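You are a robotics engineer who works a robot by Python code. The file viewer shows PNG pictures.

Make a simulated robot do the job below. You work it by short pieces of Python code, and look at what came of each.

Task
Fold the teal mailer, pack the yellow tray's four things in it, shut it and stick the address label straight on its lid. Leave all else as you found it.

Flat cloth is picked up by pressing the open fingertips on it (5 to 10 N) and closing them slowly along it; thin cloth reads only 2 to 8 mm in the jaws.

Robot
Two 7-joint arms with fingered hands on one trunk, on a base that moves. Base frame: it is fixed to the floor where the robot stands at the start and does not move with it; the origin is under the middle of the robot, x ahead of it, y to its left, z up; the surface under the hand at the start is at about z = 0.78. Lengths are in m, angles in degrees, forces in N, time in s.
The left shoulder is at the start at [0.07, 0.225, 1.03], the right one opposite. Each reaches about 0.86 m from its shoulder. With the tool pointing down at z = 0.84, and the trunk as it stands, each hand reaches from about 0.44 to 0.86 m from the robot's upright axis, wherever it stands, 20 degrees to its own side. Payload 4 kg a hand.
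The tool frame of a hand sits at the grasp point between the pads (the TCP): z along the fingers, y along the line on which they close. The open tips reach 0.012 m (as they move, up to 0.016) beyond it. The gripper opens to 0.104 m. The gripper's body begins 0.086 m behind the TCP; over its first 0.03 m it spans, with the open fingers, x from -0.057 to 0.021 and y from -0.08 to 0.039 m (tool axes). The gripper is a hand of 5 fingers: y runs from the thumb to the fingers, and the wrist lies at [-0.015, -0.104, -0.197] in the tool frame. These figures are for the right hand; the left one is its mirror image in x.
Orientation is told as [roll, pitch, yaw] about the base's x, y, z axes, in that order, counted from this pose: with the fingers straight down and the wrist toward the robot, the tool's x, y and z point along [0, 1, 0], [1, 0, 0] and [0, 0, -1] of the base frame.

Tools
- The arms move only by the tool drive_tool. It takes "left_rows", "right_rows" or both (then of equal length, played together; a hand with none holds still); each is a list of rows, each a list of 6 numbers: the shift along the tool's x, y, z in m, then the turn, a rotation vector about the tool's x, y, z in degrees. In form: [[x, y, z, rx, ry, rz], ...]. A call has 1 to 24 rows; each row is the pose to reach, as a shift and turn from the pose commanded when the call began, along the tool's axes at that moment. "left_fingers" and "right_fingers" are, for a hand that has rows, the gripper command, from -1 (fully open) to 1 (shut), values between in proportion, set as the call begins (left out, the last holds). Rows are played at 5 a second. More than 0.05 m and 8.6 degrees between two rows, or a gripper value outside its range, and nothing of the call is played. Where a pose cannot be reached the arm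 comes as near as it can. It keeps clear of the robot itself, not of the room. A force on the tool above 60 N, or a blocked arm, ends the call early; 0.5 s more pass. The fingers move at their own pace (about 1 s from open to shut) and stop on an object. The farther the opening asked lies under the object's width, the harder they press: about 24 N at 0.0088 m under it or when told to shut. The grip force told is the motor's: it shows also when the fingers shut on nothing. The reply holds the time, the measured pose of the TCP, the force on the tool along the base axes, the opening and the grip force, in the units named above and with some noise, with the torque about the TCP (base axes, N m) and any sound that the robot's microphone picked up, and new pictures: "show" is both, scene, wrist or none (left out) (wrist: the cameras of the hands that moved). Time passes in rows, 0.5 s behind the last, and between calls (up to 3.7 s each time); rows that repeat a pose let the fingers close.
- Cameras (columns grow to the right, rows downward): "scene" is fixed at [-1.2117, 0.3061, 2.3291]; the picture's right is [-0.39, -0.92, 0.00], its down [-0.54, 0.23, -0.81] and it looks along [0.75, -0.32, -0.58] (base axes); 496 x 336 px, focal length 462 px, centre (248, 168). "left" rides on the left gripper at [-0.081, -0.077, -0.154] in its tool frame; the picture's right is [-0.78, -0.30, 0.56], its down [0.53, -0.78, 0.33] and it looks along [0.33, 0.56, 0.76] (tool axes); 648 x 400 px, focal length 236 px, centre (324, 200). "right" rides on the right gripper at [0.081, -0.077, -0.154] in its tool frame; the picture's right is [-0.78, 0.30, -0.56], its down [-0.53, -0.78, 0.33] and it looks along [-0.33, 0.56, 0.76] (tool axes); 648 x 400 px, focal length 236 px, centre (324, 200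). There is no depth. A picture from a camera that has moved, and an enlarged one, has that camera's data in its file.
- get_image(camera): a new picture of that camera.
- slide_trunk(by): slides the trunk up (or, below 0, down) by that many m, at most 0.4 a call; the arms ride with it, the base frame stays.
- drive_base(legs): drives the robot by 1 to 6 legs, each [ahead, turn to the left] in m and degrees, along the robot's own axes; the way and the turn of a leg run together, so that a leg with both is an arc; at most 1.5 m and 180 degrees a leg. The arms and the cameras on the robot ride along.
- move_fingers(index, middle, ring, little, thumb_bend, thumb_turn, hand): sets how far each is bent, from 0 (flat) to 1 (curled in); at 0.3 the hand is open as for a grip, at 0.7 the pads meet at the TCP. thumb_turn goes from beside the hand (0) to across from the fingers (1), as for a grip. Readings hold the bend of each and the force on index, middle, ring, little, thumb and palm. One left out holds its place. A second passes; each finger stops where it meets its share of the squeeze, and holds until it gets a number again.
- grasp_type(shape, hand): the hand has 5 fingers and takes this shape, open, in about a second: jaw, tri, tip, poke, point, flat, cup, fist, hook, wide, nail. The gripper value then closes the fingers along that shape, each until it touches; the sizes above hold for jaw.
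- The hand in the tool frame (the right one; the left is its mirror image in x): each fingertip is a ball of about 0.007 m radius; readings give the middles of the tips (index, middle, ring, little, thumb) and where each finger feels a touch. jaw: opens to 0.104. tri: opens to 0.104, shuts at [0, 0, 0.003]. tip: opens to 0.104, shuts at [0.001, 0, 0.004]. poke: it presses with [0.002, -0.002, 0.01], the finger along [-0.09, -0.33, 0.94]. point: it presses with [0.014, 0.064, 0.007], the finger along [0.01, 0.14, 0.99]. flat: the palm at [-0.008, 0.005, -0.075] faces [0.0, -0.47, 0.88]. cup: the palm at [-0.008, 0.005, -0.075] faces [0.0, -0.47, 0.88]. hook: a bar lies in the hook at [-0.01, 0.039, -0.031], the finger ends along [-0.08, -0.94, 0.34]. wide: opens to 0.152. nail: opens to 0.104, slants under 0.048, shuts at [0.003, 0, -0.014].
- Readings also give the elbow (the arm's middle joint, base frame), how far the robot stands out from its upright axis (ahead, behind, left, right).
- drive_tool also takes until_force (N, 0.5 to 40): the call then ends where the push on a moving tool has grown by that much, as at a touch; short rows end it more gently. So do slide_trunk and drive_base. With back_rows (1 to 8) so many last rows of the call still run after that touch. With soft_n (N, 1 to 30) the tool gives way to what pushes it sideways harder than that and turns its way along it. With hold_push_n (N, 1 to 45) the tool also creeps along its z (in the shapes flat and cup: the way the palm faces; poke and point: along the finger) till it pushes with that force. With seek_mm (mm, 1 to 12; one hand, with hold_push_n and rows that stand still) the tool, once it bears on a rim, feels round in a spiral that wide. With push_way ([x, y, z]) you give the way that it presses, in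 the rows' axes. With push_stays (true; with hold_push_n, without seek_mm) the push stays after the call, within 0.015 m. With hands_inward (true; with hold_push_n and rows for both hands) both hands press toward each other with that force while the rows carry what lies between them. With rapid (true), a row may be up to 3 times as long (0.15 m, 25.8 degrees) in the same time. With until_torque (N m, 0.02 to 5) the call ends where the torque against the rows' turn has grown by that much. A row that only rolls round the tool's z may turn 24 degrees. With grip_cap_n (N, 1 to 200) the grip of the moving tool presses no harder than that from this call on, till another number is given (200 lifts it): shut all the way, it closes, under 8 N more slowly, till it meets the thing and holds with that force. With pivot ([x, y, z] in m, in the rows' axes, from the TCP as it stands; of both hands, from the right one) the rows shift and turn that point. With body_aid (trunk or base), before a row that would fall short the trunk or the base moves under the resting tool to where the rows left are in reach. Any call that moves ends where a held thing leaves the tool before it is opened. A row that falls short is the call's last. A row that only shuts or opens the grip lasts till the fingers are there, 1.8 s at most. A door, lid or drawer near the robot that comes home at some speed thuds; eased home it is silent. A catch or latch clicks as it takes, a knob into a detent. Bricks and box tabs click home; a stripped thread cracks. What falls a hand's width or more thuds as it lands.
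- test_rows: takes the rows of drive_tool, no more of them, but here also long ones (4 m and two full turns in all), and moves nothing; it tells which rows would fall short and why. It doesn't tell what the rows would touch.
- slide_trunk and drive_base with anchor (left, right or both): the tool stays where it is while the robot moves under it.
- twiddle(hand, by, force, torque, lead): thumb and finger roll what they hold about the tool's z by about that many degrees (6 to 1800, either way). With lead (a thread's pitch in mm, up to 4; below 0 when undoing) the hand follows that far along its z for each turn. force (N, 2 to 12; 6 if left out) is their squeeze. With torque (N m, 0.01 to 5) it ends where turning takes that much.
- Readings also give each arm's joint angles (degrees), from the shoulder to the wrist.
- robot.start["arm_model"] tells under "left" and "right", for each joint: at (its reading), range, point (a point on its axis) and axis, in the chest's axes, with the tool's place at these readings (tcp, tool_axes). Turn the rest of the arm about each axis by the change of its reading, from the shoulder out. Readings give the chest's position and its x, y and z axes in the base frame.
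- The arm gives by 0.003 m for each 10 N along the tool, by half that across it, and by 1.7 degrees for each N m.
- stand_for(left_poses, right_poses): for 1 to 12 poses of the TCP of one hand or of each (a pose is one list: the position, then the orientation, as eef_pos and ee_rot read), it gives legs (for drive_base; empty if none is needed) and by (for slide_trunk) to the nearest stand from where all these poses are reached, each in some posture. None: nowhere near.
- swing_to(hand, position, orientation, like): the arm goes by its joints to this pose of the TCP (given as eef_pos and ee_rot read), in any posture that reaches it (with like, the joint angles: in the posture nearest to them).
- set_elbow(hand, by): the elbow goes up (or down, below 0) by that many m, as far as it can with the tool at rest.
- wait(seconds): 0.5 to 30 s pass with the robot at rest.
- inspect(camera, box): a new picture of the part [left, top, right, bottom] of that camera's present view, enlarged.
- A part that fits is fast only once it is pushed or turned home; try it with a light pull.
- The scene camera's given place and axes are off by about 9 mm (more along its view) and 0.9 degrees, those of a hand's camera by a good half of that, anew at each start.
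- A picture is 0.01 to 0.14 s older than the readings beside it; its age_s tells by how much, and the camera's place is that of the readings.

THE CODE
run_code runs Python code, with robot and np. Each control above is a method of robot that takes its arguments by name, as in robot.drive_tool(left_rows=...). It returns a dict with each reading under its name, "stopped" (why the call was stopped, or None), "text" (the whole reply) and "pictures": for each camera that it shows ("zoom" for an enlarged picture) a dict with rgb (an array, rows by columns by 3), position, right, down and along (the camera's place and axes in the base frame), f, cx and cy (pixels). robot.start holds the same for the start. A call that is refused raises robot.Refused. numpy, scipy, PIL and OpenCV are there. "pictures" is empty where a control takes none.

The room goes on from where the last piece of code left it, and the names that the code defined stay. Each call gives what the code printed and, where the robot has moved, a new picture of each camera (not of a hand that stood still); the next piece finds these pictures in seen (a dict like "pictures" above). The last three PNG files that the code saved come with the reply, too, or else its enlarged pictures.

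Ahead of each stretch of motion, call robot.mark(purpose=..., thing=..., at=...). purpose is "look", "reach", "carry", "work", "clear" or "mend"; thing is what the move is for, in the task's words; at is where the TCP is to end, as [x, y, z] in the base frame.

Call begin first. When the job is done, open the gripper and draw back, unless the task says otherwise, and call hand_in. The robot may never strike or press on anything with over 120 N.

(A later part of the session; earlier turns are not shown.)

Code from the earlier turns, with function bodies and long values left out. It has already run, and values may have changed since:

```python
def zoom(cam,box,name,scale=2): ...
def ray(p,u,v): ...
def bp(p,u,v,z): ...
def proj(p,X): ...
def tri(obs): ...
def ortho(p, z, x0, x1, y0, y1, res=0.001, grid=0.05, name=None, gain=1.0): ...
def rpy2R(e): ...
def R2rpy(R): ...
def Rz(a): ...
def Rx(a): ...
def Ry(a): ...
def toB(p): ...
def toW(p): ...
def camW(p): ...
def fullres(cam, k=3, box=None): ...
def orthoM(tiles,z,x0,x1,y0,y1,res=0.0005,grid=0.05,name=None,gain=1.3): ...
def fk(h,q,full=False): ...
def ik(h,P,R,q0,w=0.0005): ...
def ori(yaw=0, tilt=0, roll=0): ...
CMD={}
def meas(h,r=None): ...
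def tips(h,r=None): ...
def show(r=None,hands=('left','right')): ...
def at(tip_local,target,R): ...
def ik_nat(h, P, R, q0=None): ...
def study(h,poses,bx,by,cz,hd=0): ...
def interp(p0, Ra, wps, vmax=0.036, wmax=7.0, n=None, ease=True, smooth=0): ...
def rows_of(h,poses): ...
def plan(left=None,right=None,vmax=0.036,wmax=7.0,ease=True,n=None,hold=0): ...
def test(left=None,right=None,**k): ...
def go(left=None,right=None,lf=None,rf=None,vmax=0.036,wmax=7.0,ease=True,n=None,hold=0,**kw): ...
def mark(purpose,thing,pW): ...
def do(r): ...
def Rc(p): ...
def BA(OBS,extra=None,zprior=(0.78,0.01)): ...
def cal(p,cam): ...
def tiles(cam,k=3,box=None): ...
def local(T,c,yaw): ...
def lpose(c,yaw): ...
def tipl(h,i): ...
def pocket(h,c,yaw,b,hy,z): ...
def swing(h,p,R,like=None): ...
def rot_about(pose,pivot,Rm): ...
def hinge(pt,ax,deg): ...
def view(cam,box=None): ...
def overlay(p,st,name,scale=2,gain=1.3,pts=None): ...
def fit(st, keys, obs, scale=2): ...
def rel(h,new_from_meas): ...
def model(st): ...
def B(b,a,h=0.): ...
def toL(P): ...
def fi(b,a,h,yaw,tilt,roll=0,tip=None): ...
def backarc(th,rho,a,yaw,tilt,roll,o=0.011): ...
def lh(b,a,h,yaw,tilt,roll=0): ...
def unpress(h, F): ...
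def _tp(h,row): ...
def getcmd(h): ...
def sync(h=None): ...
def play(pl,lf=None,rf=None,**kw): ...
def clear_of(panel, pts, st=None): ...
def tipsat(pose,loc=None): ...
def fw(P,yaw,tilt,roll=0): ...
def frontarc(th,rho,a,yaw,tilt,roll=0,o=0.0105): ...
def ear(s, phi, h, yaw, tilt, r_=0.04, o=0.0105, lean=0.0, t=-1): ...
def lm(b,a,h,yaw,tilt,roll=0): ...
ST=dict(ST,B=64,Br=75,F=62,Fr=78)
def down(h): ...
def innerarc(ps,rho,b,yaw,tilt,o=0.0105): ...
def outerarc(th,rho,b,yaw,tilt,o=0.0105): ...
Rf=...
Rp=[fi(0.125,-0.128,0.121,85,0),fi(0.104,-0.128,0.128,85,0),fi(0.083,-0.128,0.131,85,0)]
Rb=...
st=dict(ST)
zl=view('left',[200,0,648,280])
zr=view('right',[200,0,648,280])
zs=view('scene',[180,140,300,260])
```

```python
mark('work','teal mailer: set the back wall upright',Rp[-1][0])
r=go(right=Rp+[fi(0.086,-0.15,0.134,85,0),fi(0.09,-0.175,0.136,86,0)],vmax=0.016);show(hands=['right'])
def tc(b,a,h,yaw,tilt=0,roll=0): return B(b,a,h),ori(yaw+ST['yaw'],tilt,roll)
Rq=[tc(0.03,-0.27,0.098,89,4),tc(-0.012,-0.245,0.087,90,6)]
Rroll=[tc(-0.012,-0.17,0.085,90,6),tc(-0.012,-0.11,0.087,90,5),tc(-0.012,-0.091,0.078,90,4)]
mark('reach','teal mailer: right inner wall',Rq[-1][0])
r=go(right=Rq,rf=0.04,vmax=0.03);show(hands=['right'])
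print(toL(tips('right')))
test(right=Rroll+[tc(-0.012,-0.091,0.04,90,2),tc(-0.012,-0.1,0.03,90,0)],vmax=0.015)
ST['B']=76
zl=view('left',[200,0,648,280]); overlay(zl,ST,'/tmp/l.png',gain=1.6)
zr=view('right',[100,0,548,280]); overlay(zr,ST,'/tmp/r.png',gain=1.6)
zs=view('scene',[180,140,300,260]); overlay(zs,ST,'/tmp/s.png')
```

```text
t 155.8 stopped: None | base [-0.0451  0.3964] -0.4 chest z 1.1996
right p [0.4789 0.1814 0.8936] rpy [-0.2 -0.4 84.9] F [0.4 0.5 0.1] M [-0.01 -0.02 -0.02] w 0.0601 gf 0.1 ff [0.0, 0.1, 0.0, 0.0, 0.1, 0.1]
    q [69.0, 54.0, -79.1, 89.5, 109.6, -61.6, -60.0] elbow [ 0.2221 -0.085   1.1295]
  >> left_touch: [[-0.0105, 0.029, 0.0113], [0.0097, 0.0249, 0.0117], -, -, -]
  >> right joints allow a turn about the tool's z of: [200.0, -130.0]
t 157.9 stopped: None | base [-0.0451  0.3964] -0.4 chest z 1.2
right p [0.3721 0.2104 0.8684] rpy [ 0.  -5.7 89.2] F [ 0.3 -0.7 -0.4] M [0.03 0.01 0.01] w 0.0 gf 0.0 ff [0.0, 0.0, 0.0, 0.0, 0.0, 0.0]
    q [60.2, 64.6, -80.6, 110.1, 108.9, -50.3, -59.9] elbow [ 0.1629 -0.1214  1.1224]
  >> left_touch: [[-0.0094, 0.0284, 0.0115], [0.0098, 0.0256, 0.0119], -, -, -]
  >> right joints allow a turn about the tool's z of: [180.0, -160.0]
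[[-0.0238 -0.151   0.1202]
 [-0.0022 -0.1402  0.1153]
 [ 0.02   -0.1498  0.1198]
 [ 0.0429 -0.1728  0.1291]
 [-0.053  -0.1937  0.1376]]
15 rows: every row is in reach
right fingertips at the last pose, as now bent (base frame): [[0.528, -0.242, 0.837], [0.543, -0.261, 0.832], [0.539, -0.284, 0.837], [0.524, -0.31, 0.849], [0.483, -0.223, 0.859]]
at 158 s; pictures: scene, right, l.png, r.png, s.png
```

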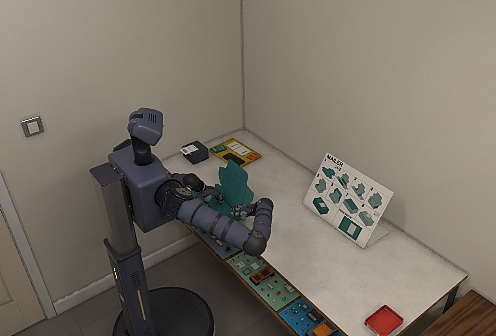

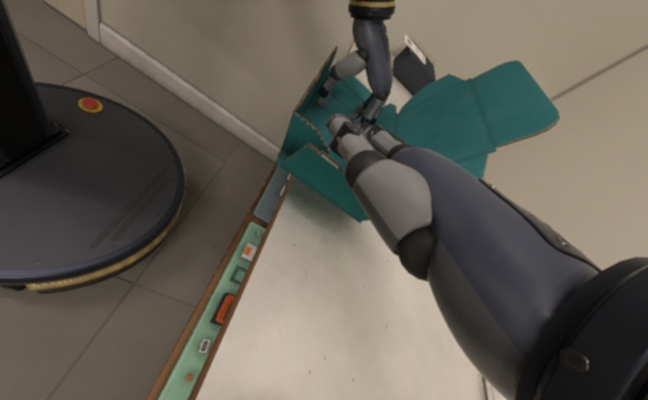

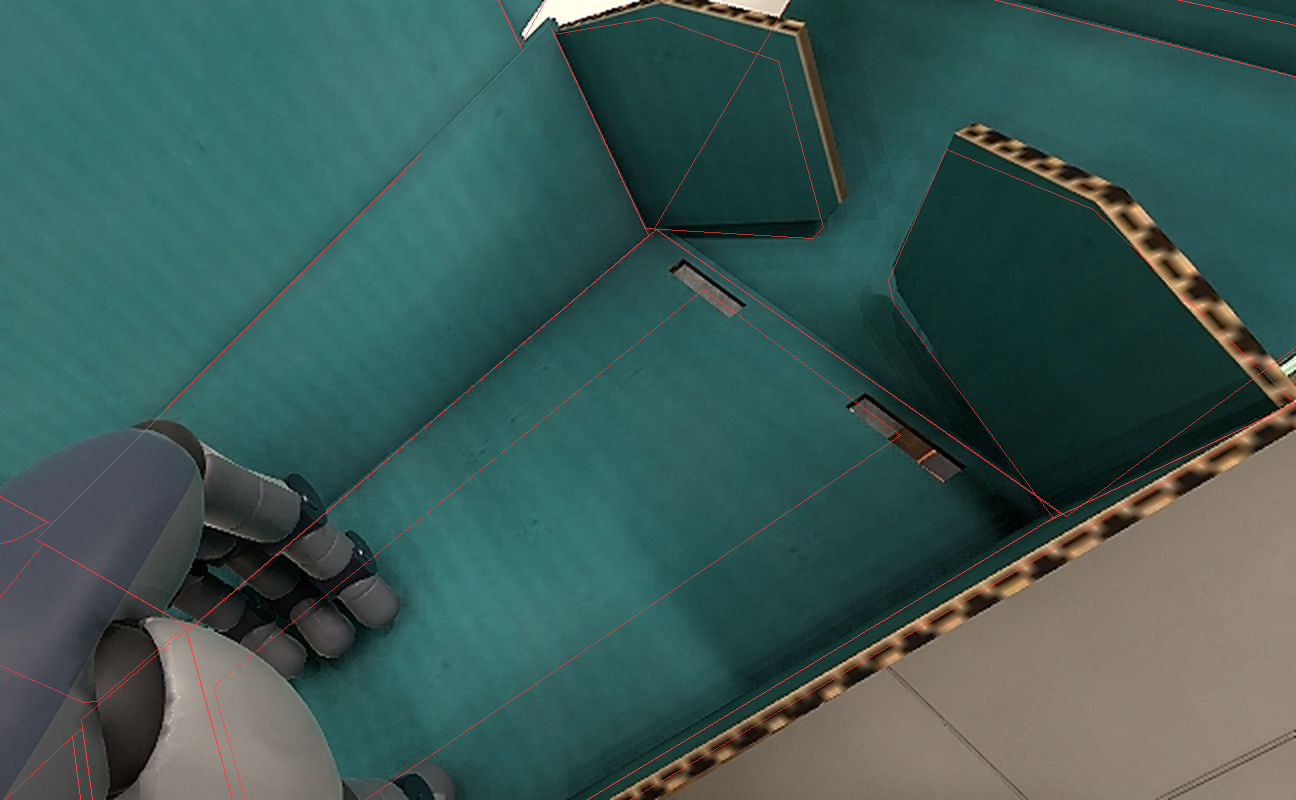

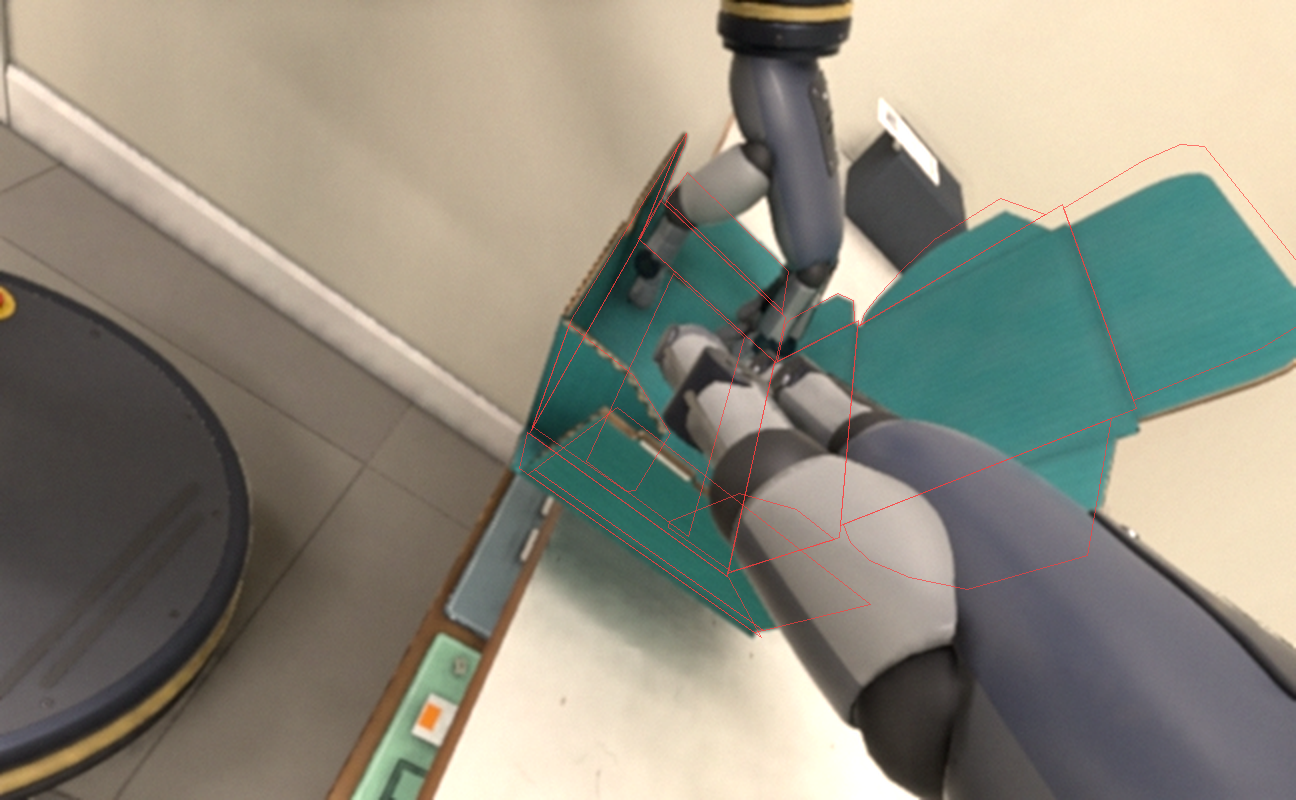

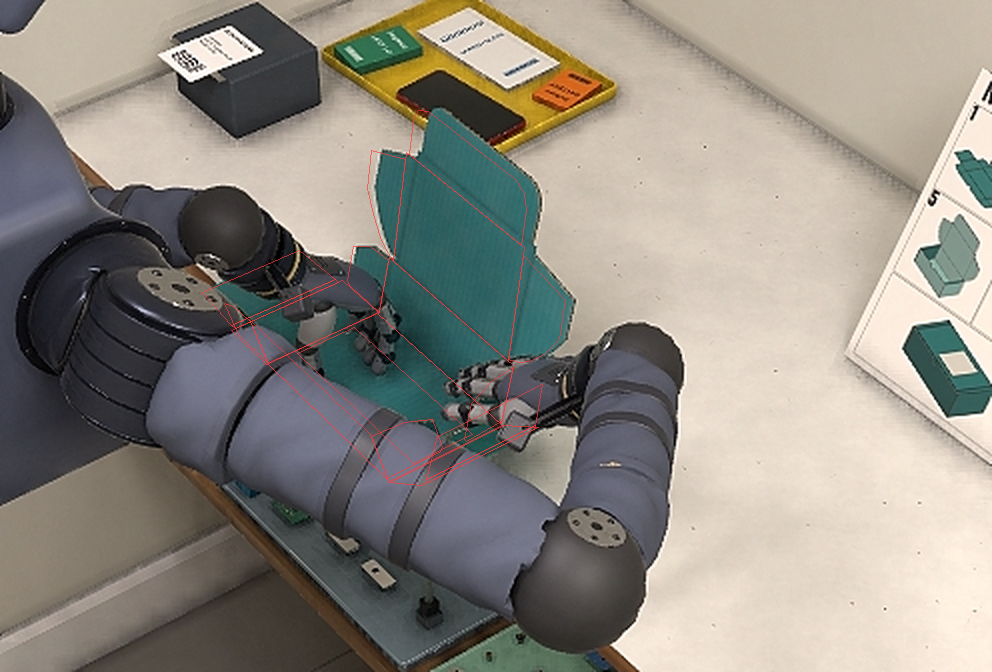

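```python
ST['B']=74
r=go(right=[tc(-0.012,-0.275,0.096,90,6)],vmax=0.02)
r=do(robot.grasp_type(shape='jaw',hand='right'));show(hands=['right']);print(toL(tips('right')))
Rroll=[tc(-0.012,-0.235,0.083,90,6),tc(-0.012,-0.17,0.083,90,6),tc(-0.012,-0.112,0.085,90,5),tc(-0.012,-0.091,0.078,90,4)]
mark('work','teal mailer: roll the right inner wall in',Rroll[-1][0])
r=go(right=Rroll,rf=0.04,vmax=0.015);show();print(toL(tips('right')))
st=dict(ST);st.update(Or=90,Sr=85,Fr=90,Br=90)
zl=view('left',[330,0,648,240]); overlay(zl,st,'/tmp/l.png',gain=1.8)
zr=view('right',[200,50,500,280]); overlay(zr,st,'/tmp/r.png',gain=1.6)
zs=view('scene',[180,160,280,260]); overlay(zs,st,'/tmp/s.png')
```

```text
t 159.6 stopped: None | base [-0.0451  0.3964] -0.4 chest z 1.2
right p [0.3725 0.1801 0.8769] rpy [-0.1 -5.8 89.1] F [ 0.1 -1.1 -0.3] M [-0.01 -0.02 -0.02] w 0.0989 gf 0.1 ff [0.0, 0.1, 0.0, 0.0, 0.0, 0.0]
    q [59.8, 68.3, -78.5, 109.2, 113.0, -53.2, -64.8] elbow [ 0.1487 -0.1288  1.1334]
  >> left_touch: [[-0.0101, 0.0287, 0.012], [0.0096, 0.0254, 0.0125], -, -, -]
[[-0.0181 -0.2142  0.0981]
 [-0.0012 -0.2141  0.0964]
 [ 0.0159 -0.2086  0.1032]
 [ 0.0317 -0.2175  0.1215]
 [-0.0206 -0.3281  0.0847]]
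t 162.9 stopped: None | base [-0.0451  0.3964] -0.4 chest z 1.2032
left p [0.3749 0.4879 0.7955] rpy [-0.4  0.1 -5.9] F [-0.7 -0.1 22.2] M [-0.09 -0.56  0.04] w 0.0394 gf 0.0 ff [13.9, 7.9, 0.0, 0.0, 0.0, 0.0]
    q [15.9, 30.6, -51.5, 122.7, 3.1, -83.1, 53.0] elbow [0.1209 0.7781 0.9259]
right p [0.3762 0.3638 0.8625] rpy [-0.3 -4.3 89. ] F [ 0.2 -2.2  6.1] M [0.11 0.07 0.04] w 0.0496 gf 0.1 ff [3.7, 1.0, 0.1, 0.1, 0.0, 0.1]
    q [64.4, 41.5, -86.2, 109.6, 86.2, -46.1, -28.9] elbow [ 0.2614 -0.0336  1.0905]
  >> left_touch: [[-0.0097, 0.0278, 0.0114], [0.01, 0.0264, 0.0125], -, -, -]
  >> right_touch: [[0.0104, 0.0339, 0.0123], [-0.0085, 0.0309, 0.0119], -, -, -]
  >> right joints allow a turn about the tool's z of: [110.0, -170.0]
[[-0.0171 -0.0584  0.0781]
 [-0.0006 -0.0587  0.0788]
 [ 0.0174 -0.058   0.0819]
 [ 0.0308 -0.058   0.0947]
 [-0.0109 -0.124   0.0747]]
at 163 s; pictures: scene, right, l.png, r.png, s.png
```

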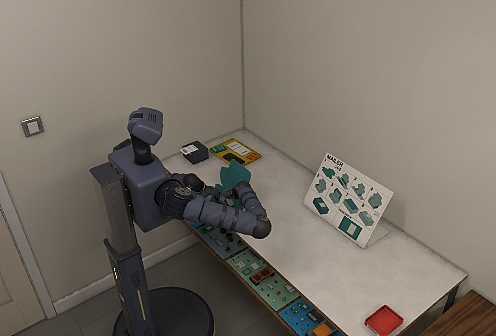

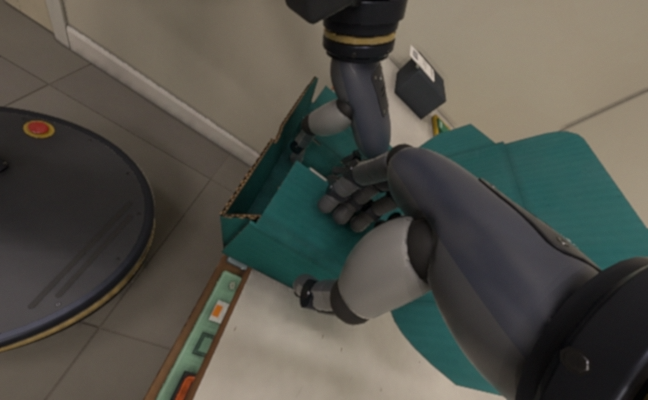

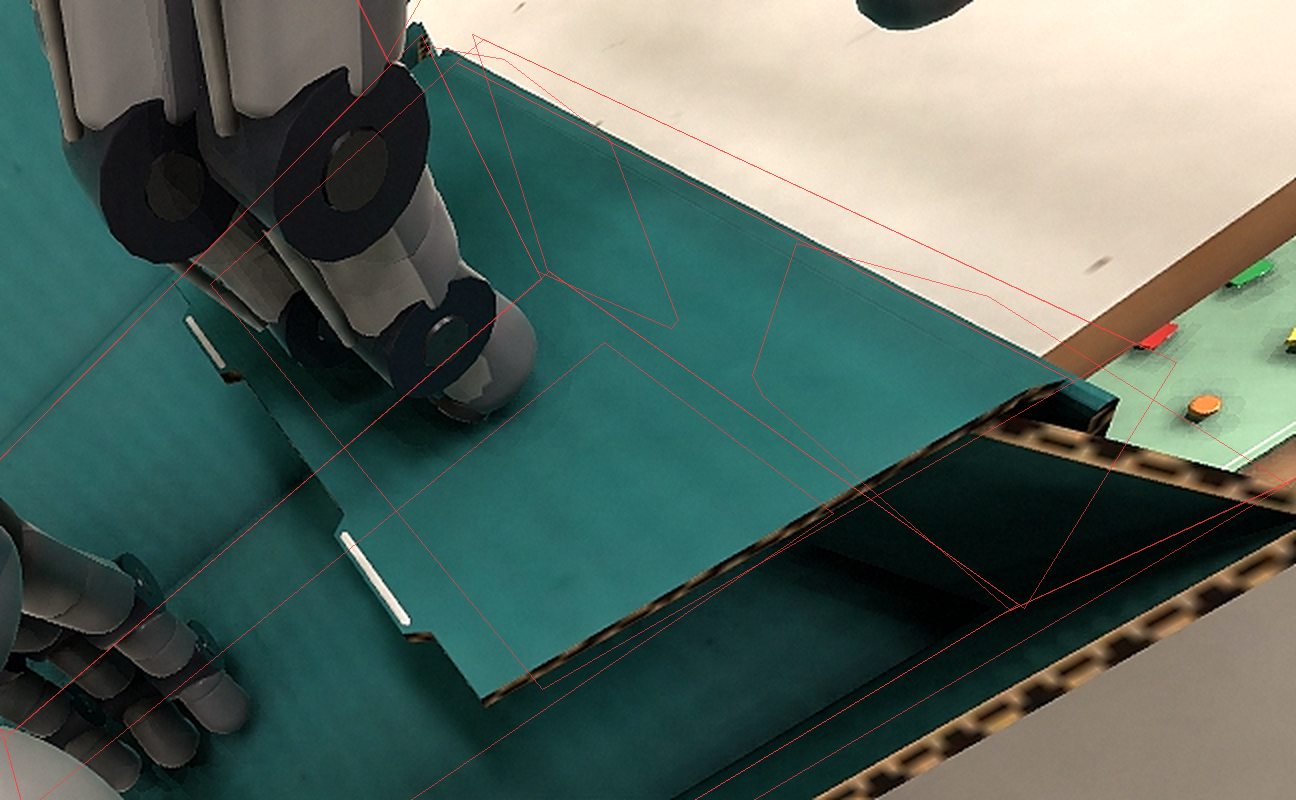

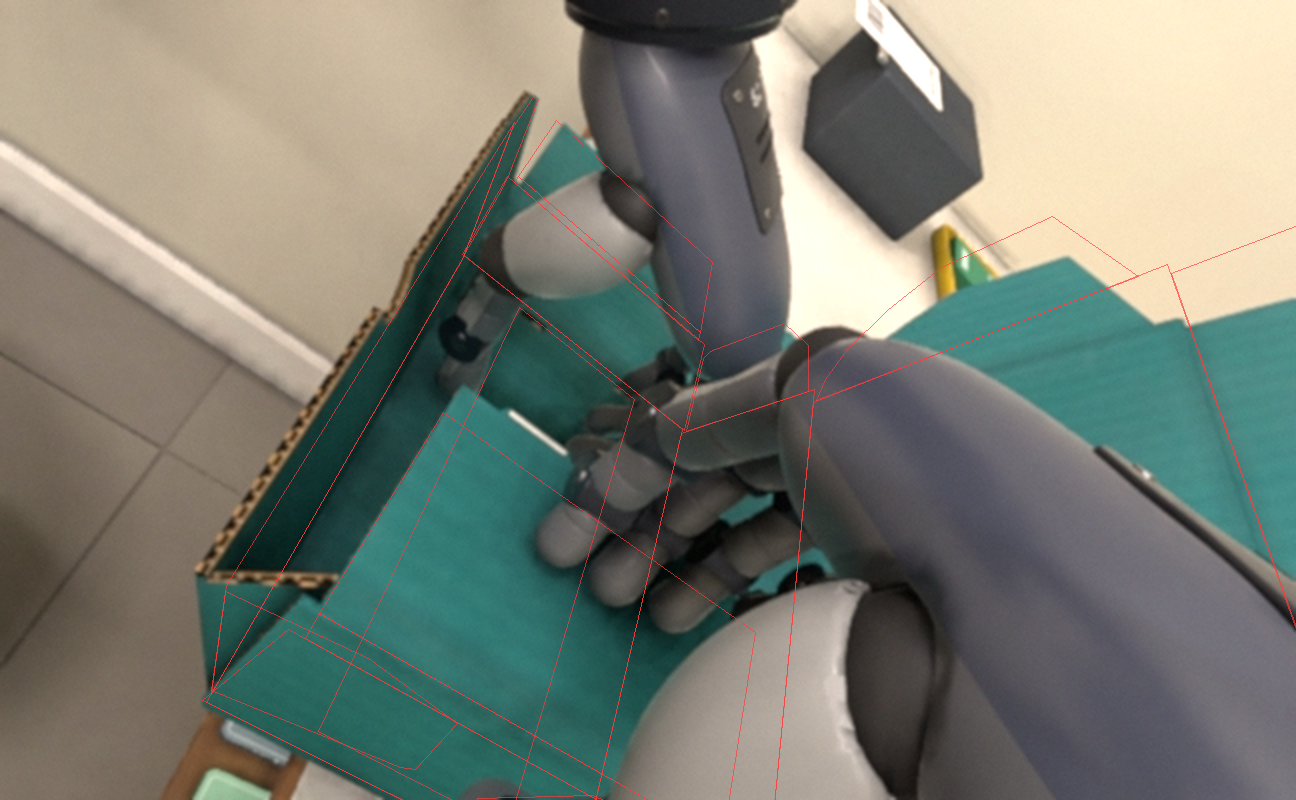

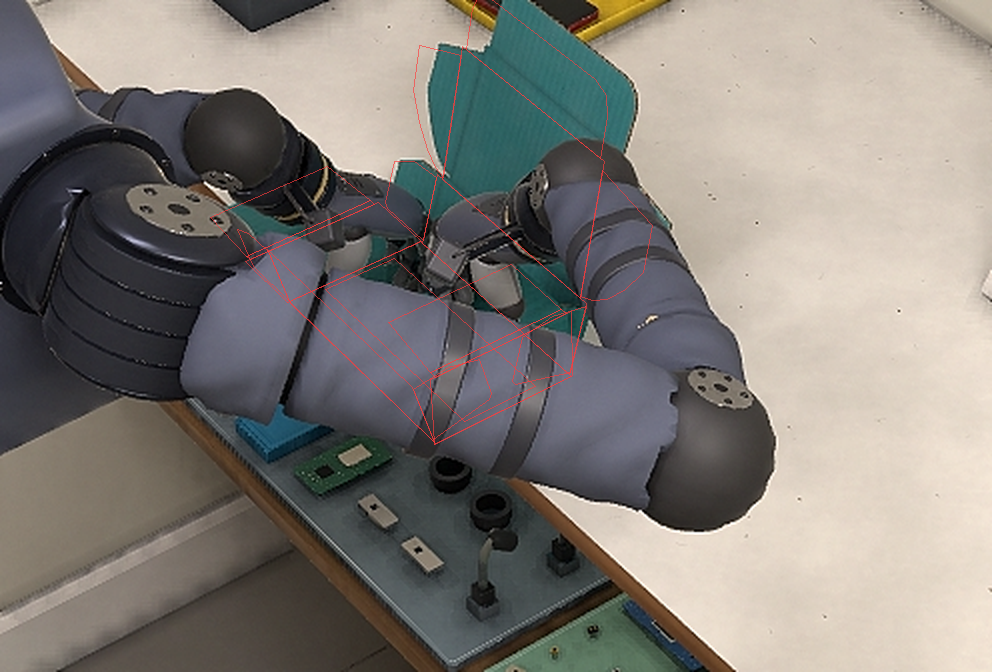

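```python
r=go(right=[tc(-0.012,-0.098,0.073,90,4),tc(-0.012,-0.099,0.058,90,4)],n=5,ease=False,until_force=12);show();print(toL(tips('right')))
st=dict(ST);st.update(Or=90,Sr=90,Ir=22,Fr=90,Br=90,F=76,B=76)
zl=view('left',[330,0,648,240]); overlay(zl,st,'/tmp/l.png',gain=1.8)
zr=view('right',[200,50,500,320]); overlay(zr,st,'/tmp/r.png',gain=1.6)
zs=view('scene',[180,160,280,260]); overlay(zs,st,'/tmp/s.png')
```

```text
!! right off by [0.0009 0.0041 0.0075] 1.3
t 164.5 stopped: None | base [-0.0451  0.3964] -0.4 chest z 1.2023
left p [0.3744 0.488  0.7954] rpy [-0.5  0.1 -5.9] F [ 1.5  0.9 21.4] M [-0.1  -0.6   0.05] w 0.0399 gf 0.1 ff [12.1, 8.5, 0.0, 0.0, 0.0, 0.0]
    q [15.9, 30.6, -51.5, 122.6, 3.2, -83.0, 53.0] elbow [0.1202 0.7752 0.926 ]
right p [0.3762 0.3601 0.848 ] rpy [-0.6 -5.2 89.1] F [-0.5  1.4 12.5] M [ 0.48 -0.09  0.  ] w 0.0504 gf 0.0 ff [0.1, 13.1, 0.1, 0.1, 0.0, 0.1]
    q [62.3, 42.3, -86.3, 108.5, 86.5, -44.2, -32.2] elbow [ 0.254  -0.0364  1.0839]
  >> left_touch: [[-0.0099, 0.0295, 0.0118], [0.01, 0.0255, 0.0126], -, -, -]
  >> right_touch: [-, [-0.0079, 0.0309, 0.011], -, -, -]
  >> right joints allow a turn about the tool's z of: [120.0, -170.0]
[[-0.017  -0.0621  0.0641]
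 [-0.0001 -0.0629  0.0655]
 [ 0.0174 -0.0617  0.0681]
 [ 0.0308 -0.0619  0.081 ]
 [-0.0107 -0.1277  0.0597]]
at 165 s; pictures: scene, right, l.png, r.png, s.png
```

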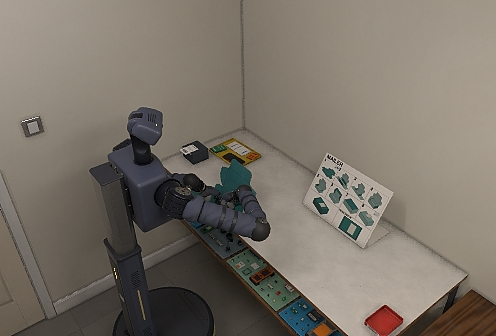

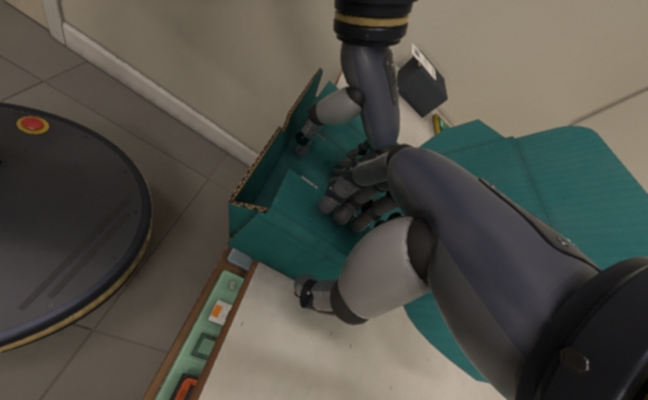

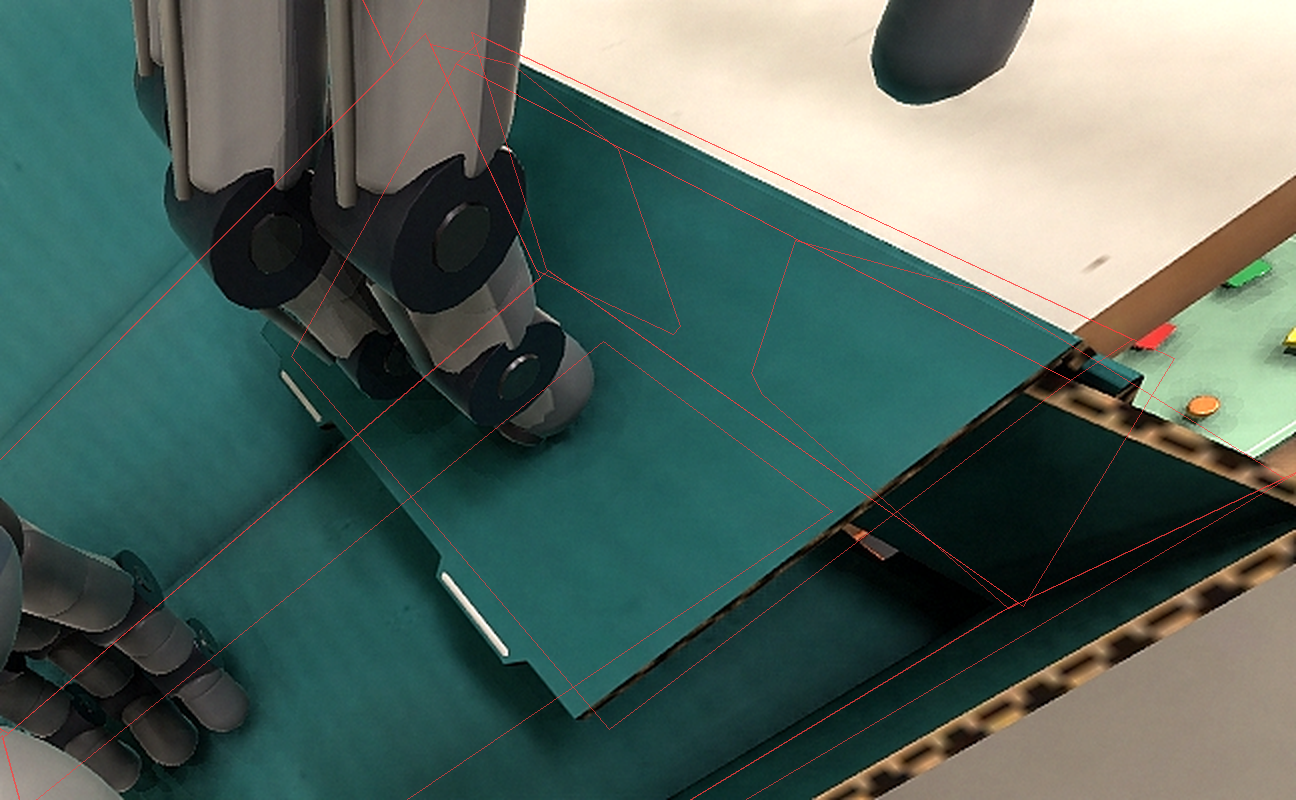

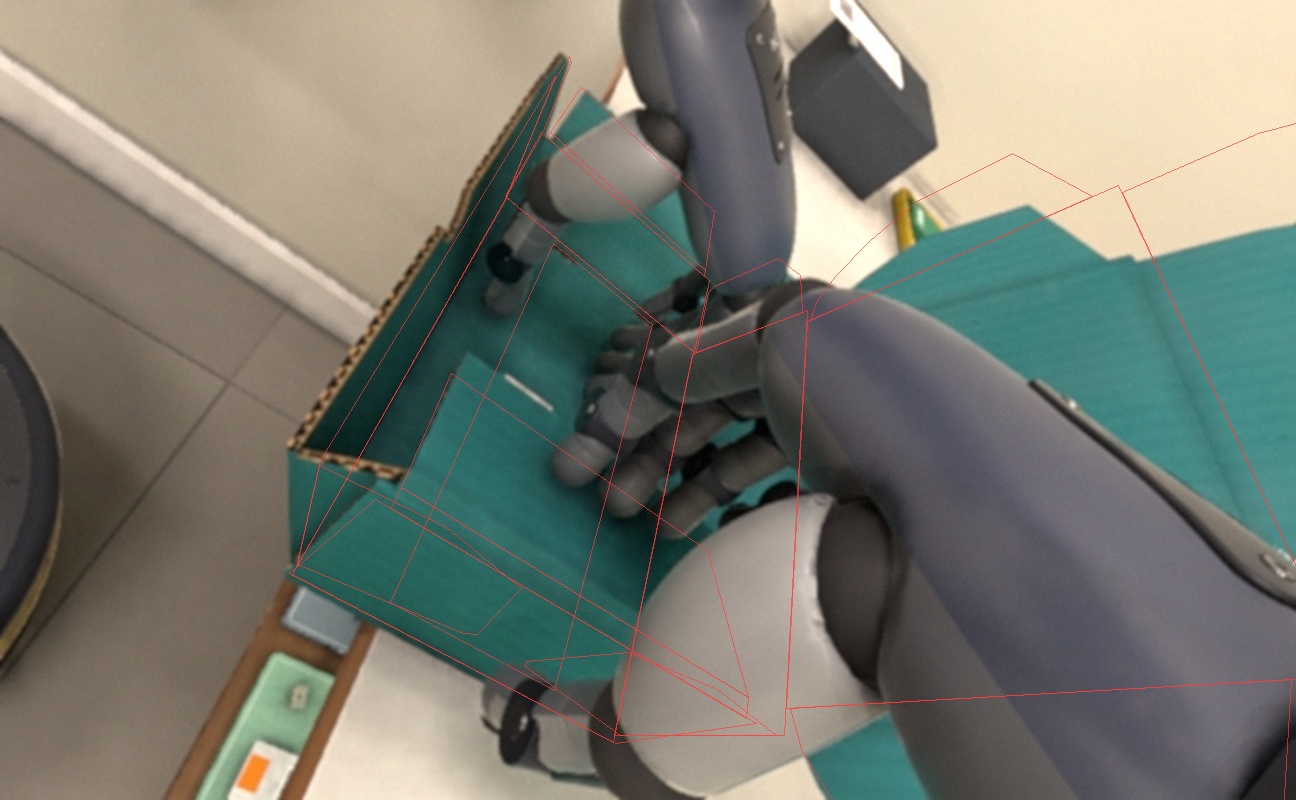

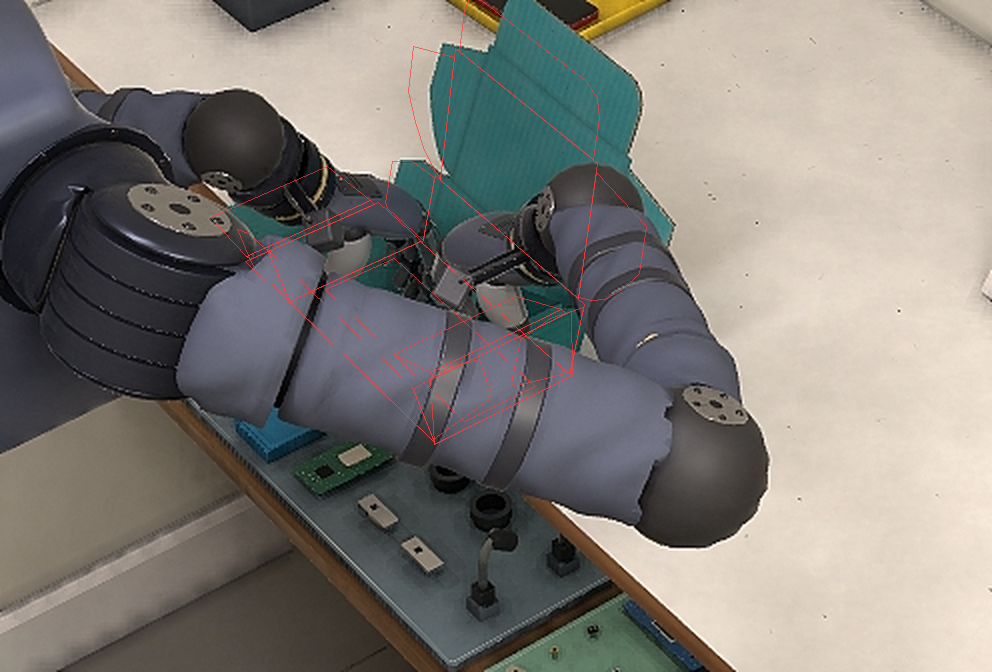

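```python
st=dict(ST);st.update(Or=93,Sr=60,Ir=48,Fr=100,Br=100,F=68,B=66)
obs=[(zl,'Or',1,1138,385),(zl,'Ir',0,1076,350),(zl,'Ir',1,582,712),(zr,'Or',1,380,484),(zr,'Ir',1,468,356),(zr,'F',1,296,446),(zr,'F',0,297,566)]
s2=fit(st,['Or','Sr','Ir','F','x','y'],obs)
z1=view('left',[550,70,648,150]); overlay(z1,s2,'/tmp/l.png',gain=2.2)
z2=view('right',[220,180,300,260]); overlay(z2,s2,'/tmp/r.png',gain=2)
z3=view('left',[330,0,648,240]); overlay(z3,s2,'/tmp/l2.png',gain=3)
```

```text
{'x': 0.3893, 'y': 0.4554, 'tilt': 0, 'B': 66, 'L': 4.3, 'yaw': -1.0, 'roll': 0, 'Or': 92.5, 'Br': 100, 'Wr': -10.1, 'F': 70.2, 'Fr': 100, 'Sr': 27.7, 'Ir': 77.1} res [-3.1 -3.1  2.8  0.9  1.7  5.8  2.8  4.   2.1 -2.4 -0.3  0.7  1.3 -0.3]
at 165 s; pictures: l.png, r.png, l2.png
```

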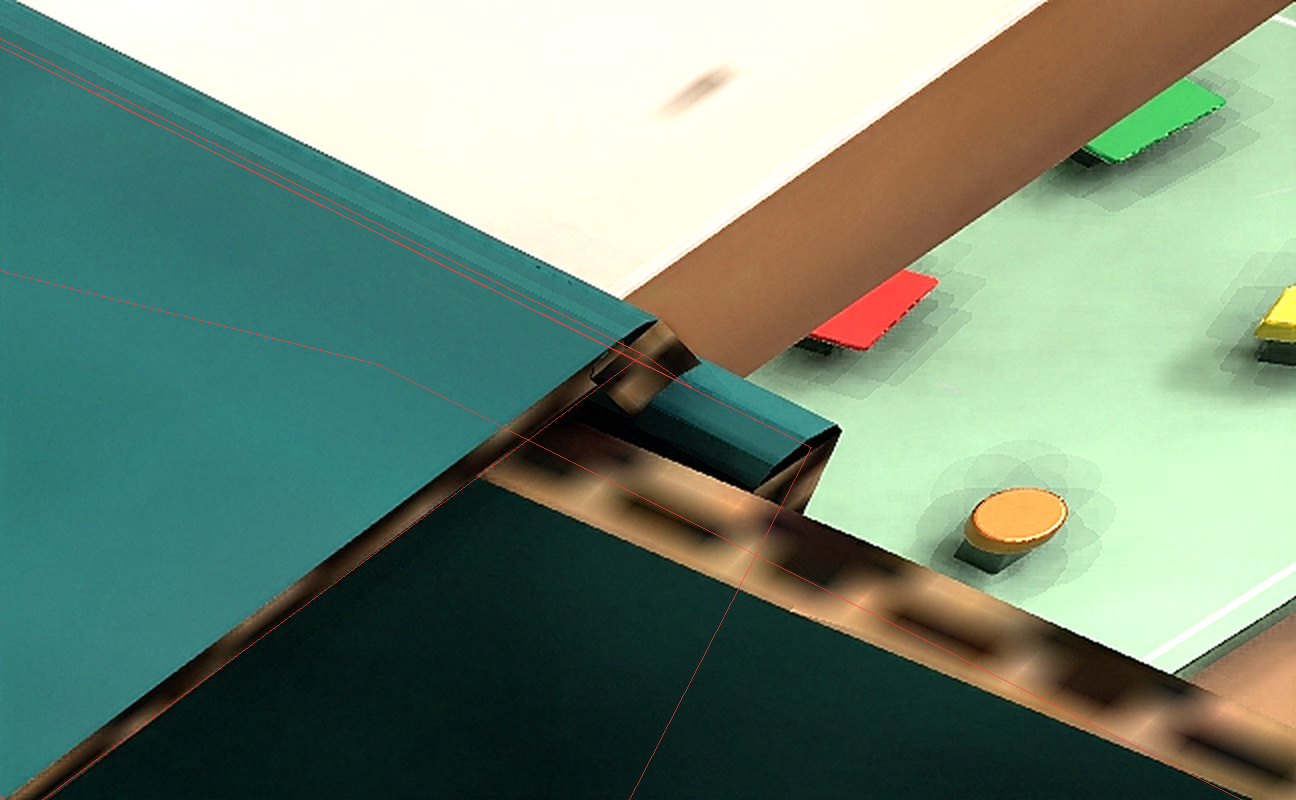

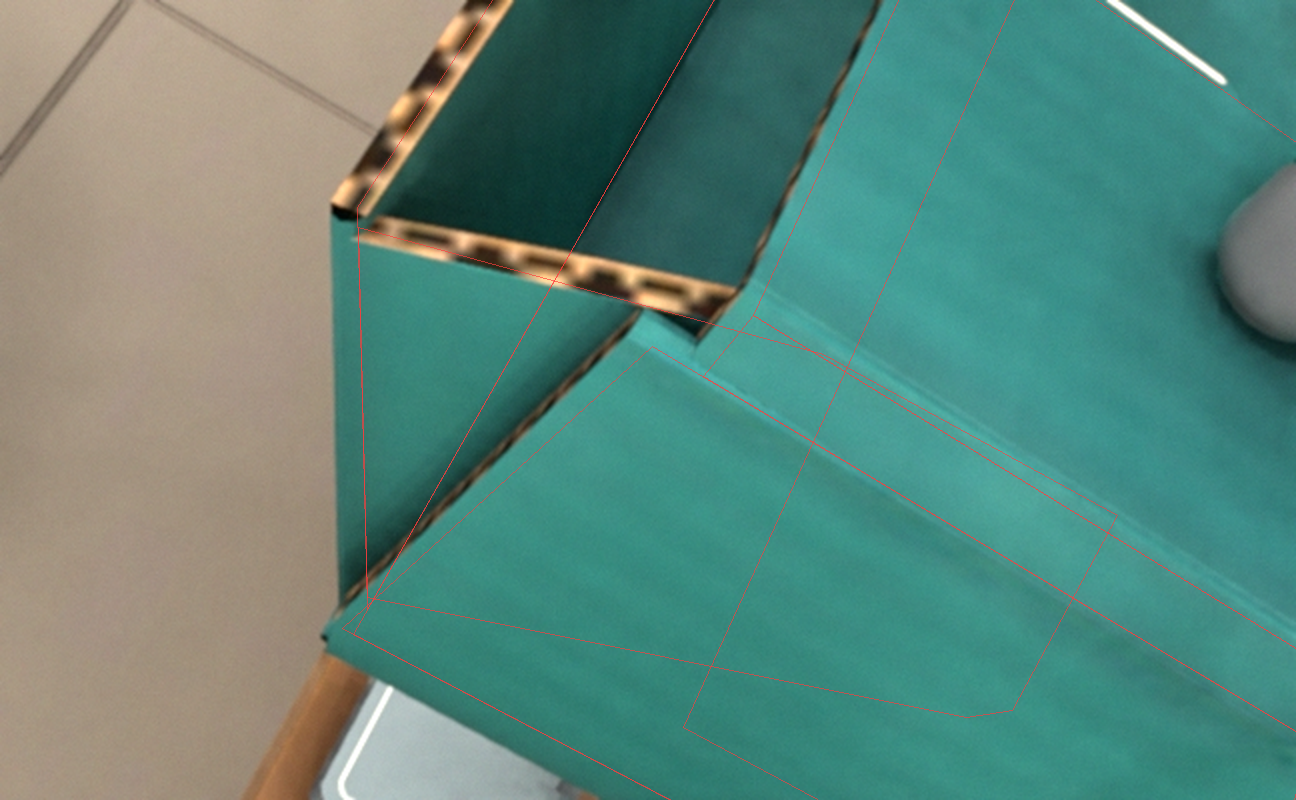

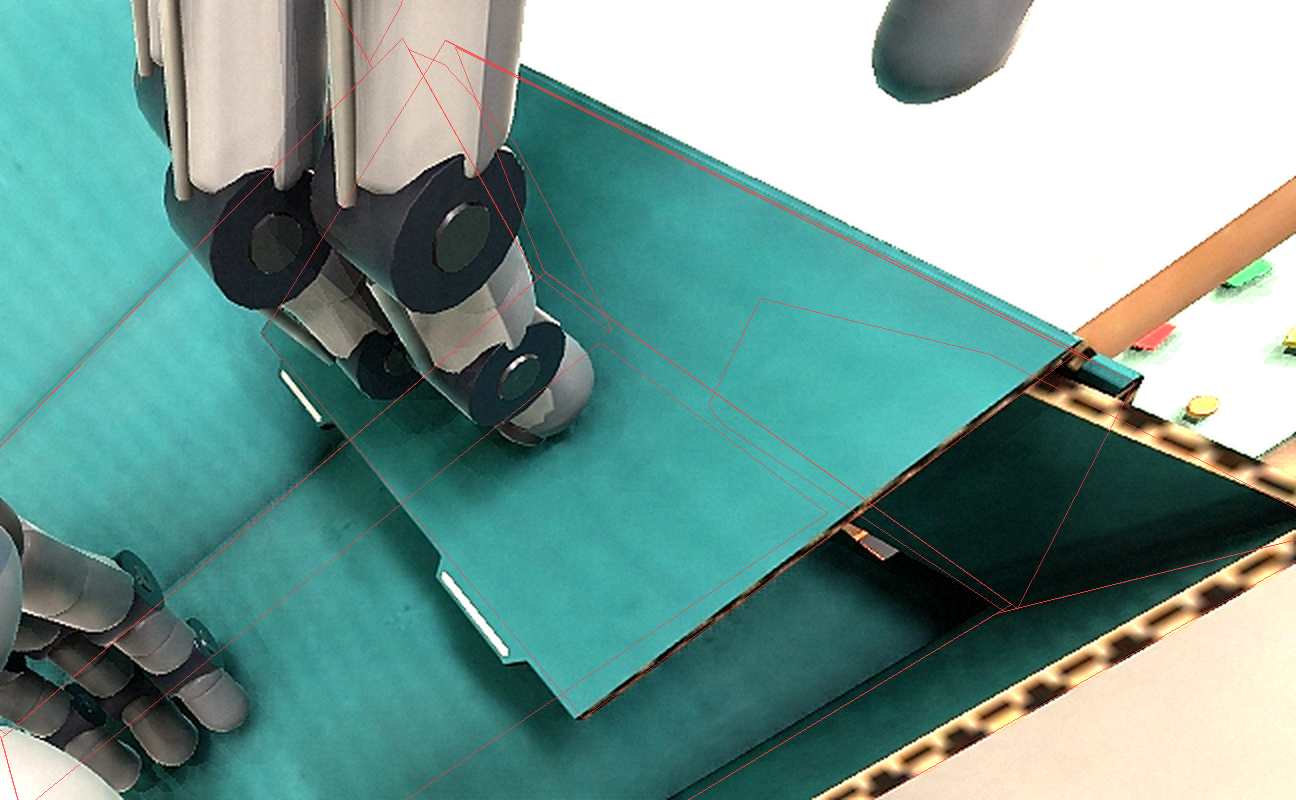

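```python
ST.update(Or=93,Sr=32,Ir=74,F=70,B=66,Fr=100,Br=100,y=0.4552)
sync()
pL,RL=CMD['left']
Lw=[(pL+[0,0,0.045],RL),tc(-0.012,0.07,0.088,-3,0),tc(-0.004,0.137,0.088,3,0)]
mark('reach','teal mailer: front and back walls',Lw[-1][0])
r=go(left=Lw,vmax=0.03)
r=do(robot.grasp_type(shape='wide',hand='left'));show();print(np.array(r['left_fingertips']),r['left_bend']);print(toL(tips('left')))
zl=view('left'); overlay(zl,ST,'/tmp/l.png',gain=1.5)
zr=view('right',[280,0,460,130]); overlay(zr,ST,'/tmp/r.png',gain=1.4)
zs=view('scene',[160,140,260,230]); overlay(zs,ST,'/tmp/s.png')
```

```text
t 168.0 stopped: None | base [-0.0451  0.3964] -0.4 chest z 1.1984
left p [0.3876 0.5915 0.8707] rpy [-0.1  0.   1.9] F [-0.  -0.4  0. ] M [ 0.03 -0.02  0.01] w 0.1482 gf 0.1 ff [0.0, 0.0, 0.0, 0.0, 0.0, 0.0]
    q [15.9, 44.0, -35.4, 133.5, 17.9, -89.7, 53.0] elbow [0.1108 0.8449 0.9682]
right p [0.3765 0.3597 0.8481] rpy [-0.5 -5.5 89.2] F [-1.8 -1.5 16.8] M [ 0.53 -0.13  0.06] w 0.0497 gf 0.1 ff [0.0, 14.8, 0.1, 0.1, 0.0, 0.1]
    q [62.4, 42.6, -86.1, 108.9, 86.8, -44.3, -32.3] elbow [ 0.2519 -0.0389  1.0857]
  >> right_touch: [-, [-0.0082, 0.031, 0.0123], -, -, -]
[[-0.0064  0.0803 -0.0132]
 [ 0.0111  0.0815 -0.013 ]
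 [ 0.0273  0.0799 -0.0137]
 [ 0.0467  0.0756 -0.0354]
 [ 0.0015 -0.0828 -0.0132]] [0.15, 0.17, 0.16, 0.04, 0.0, 1.0]
[[ 0.0767  0.1339  0.1014]
 [ 0.077   0.1515  0.1012]
 [ 0.0746  0.1676  0.1019]
 [ 0.0693  0.1868  0.1235]
 [-0.0866  0.1336  0.1014]]
at 168 s; pictures: scene, left, l.png, r.png, s.png
```

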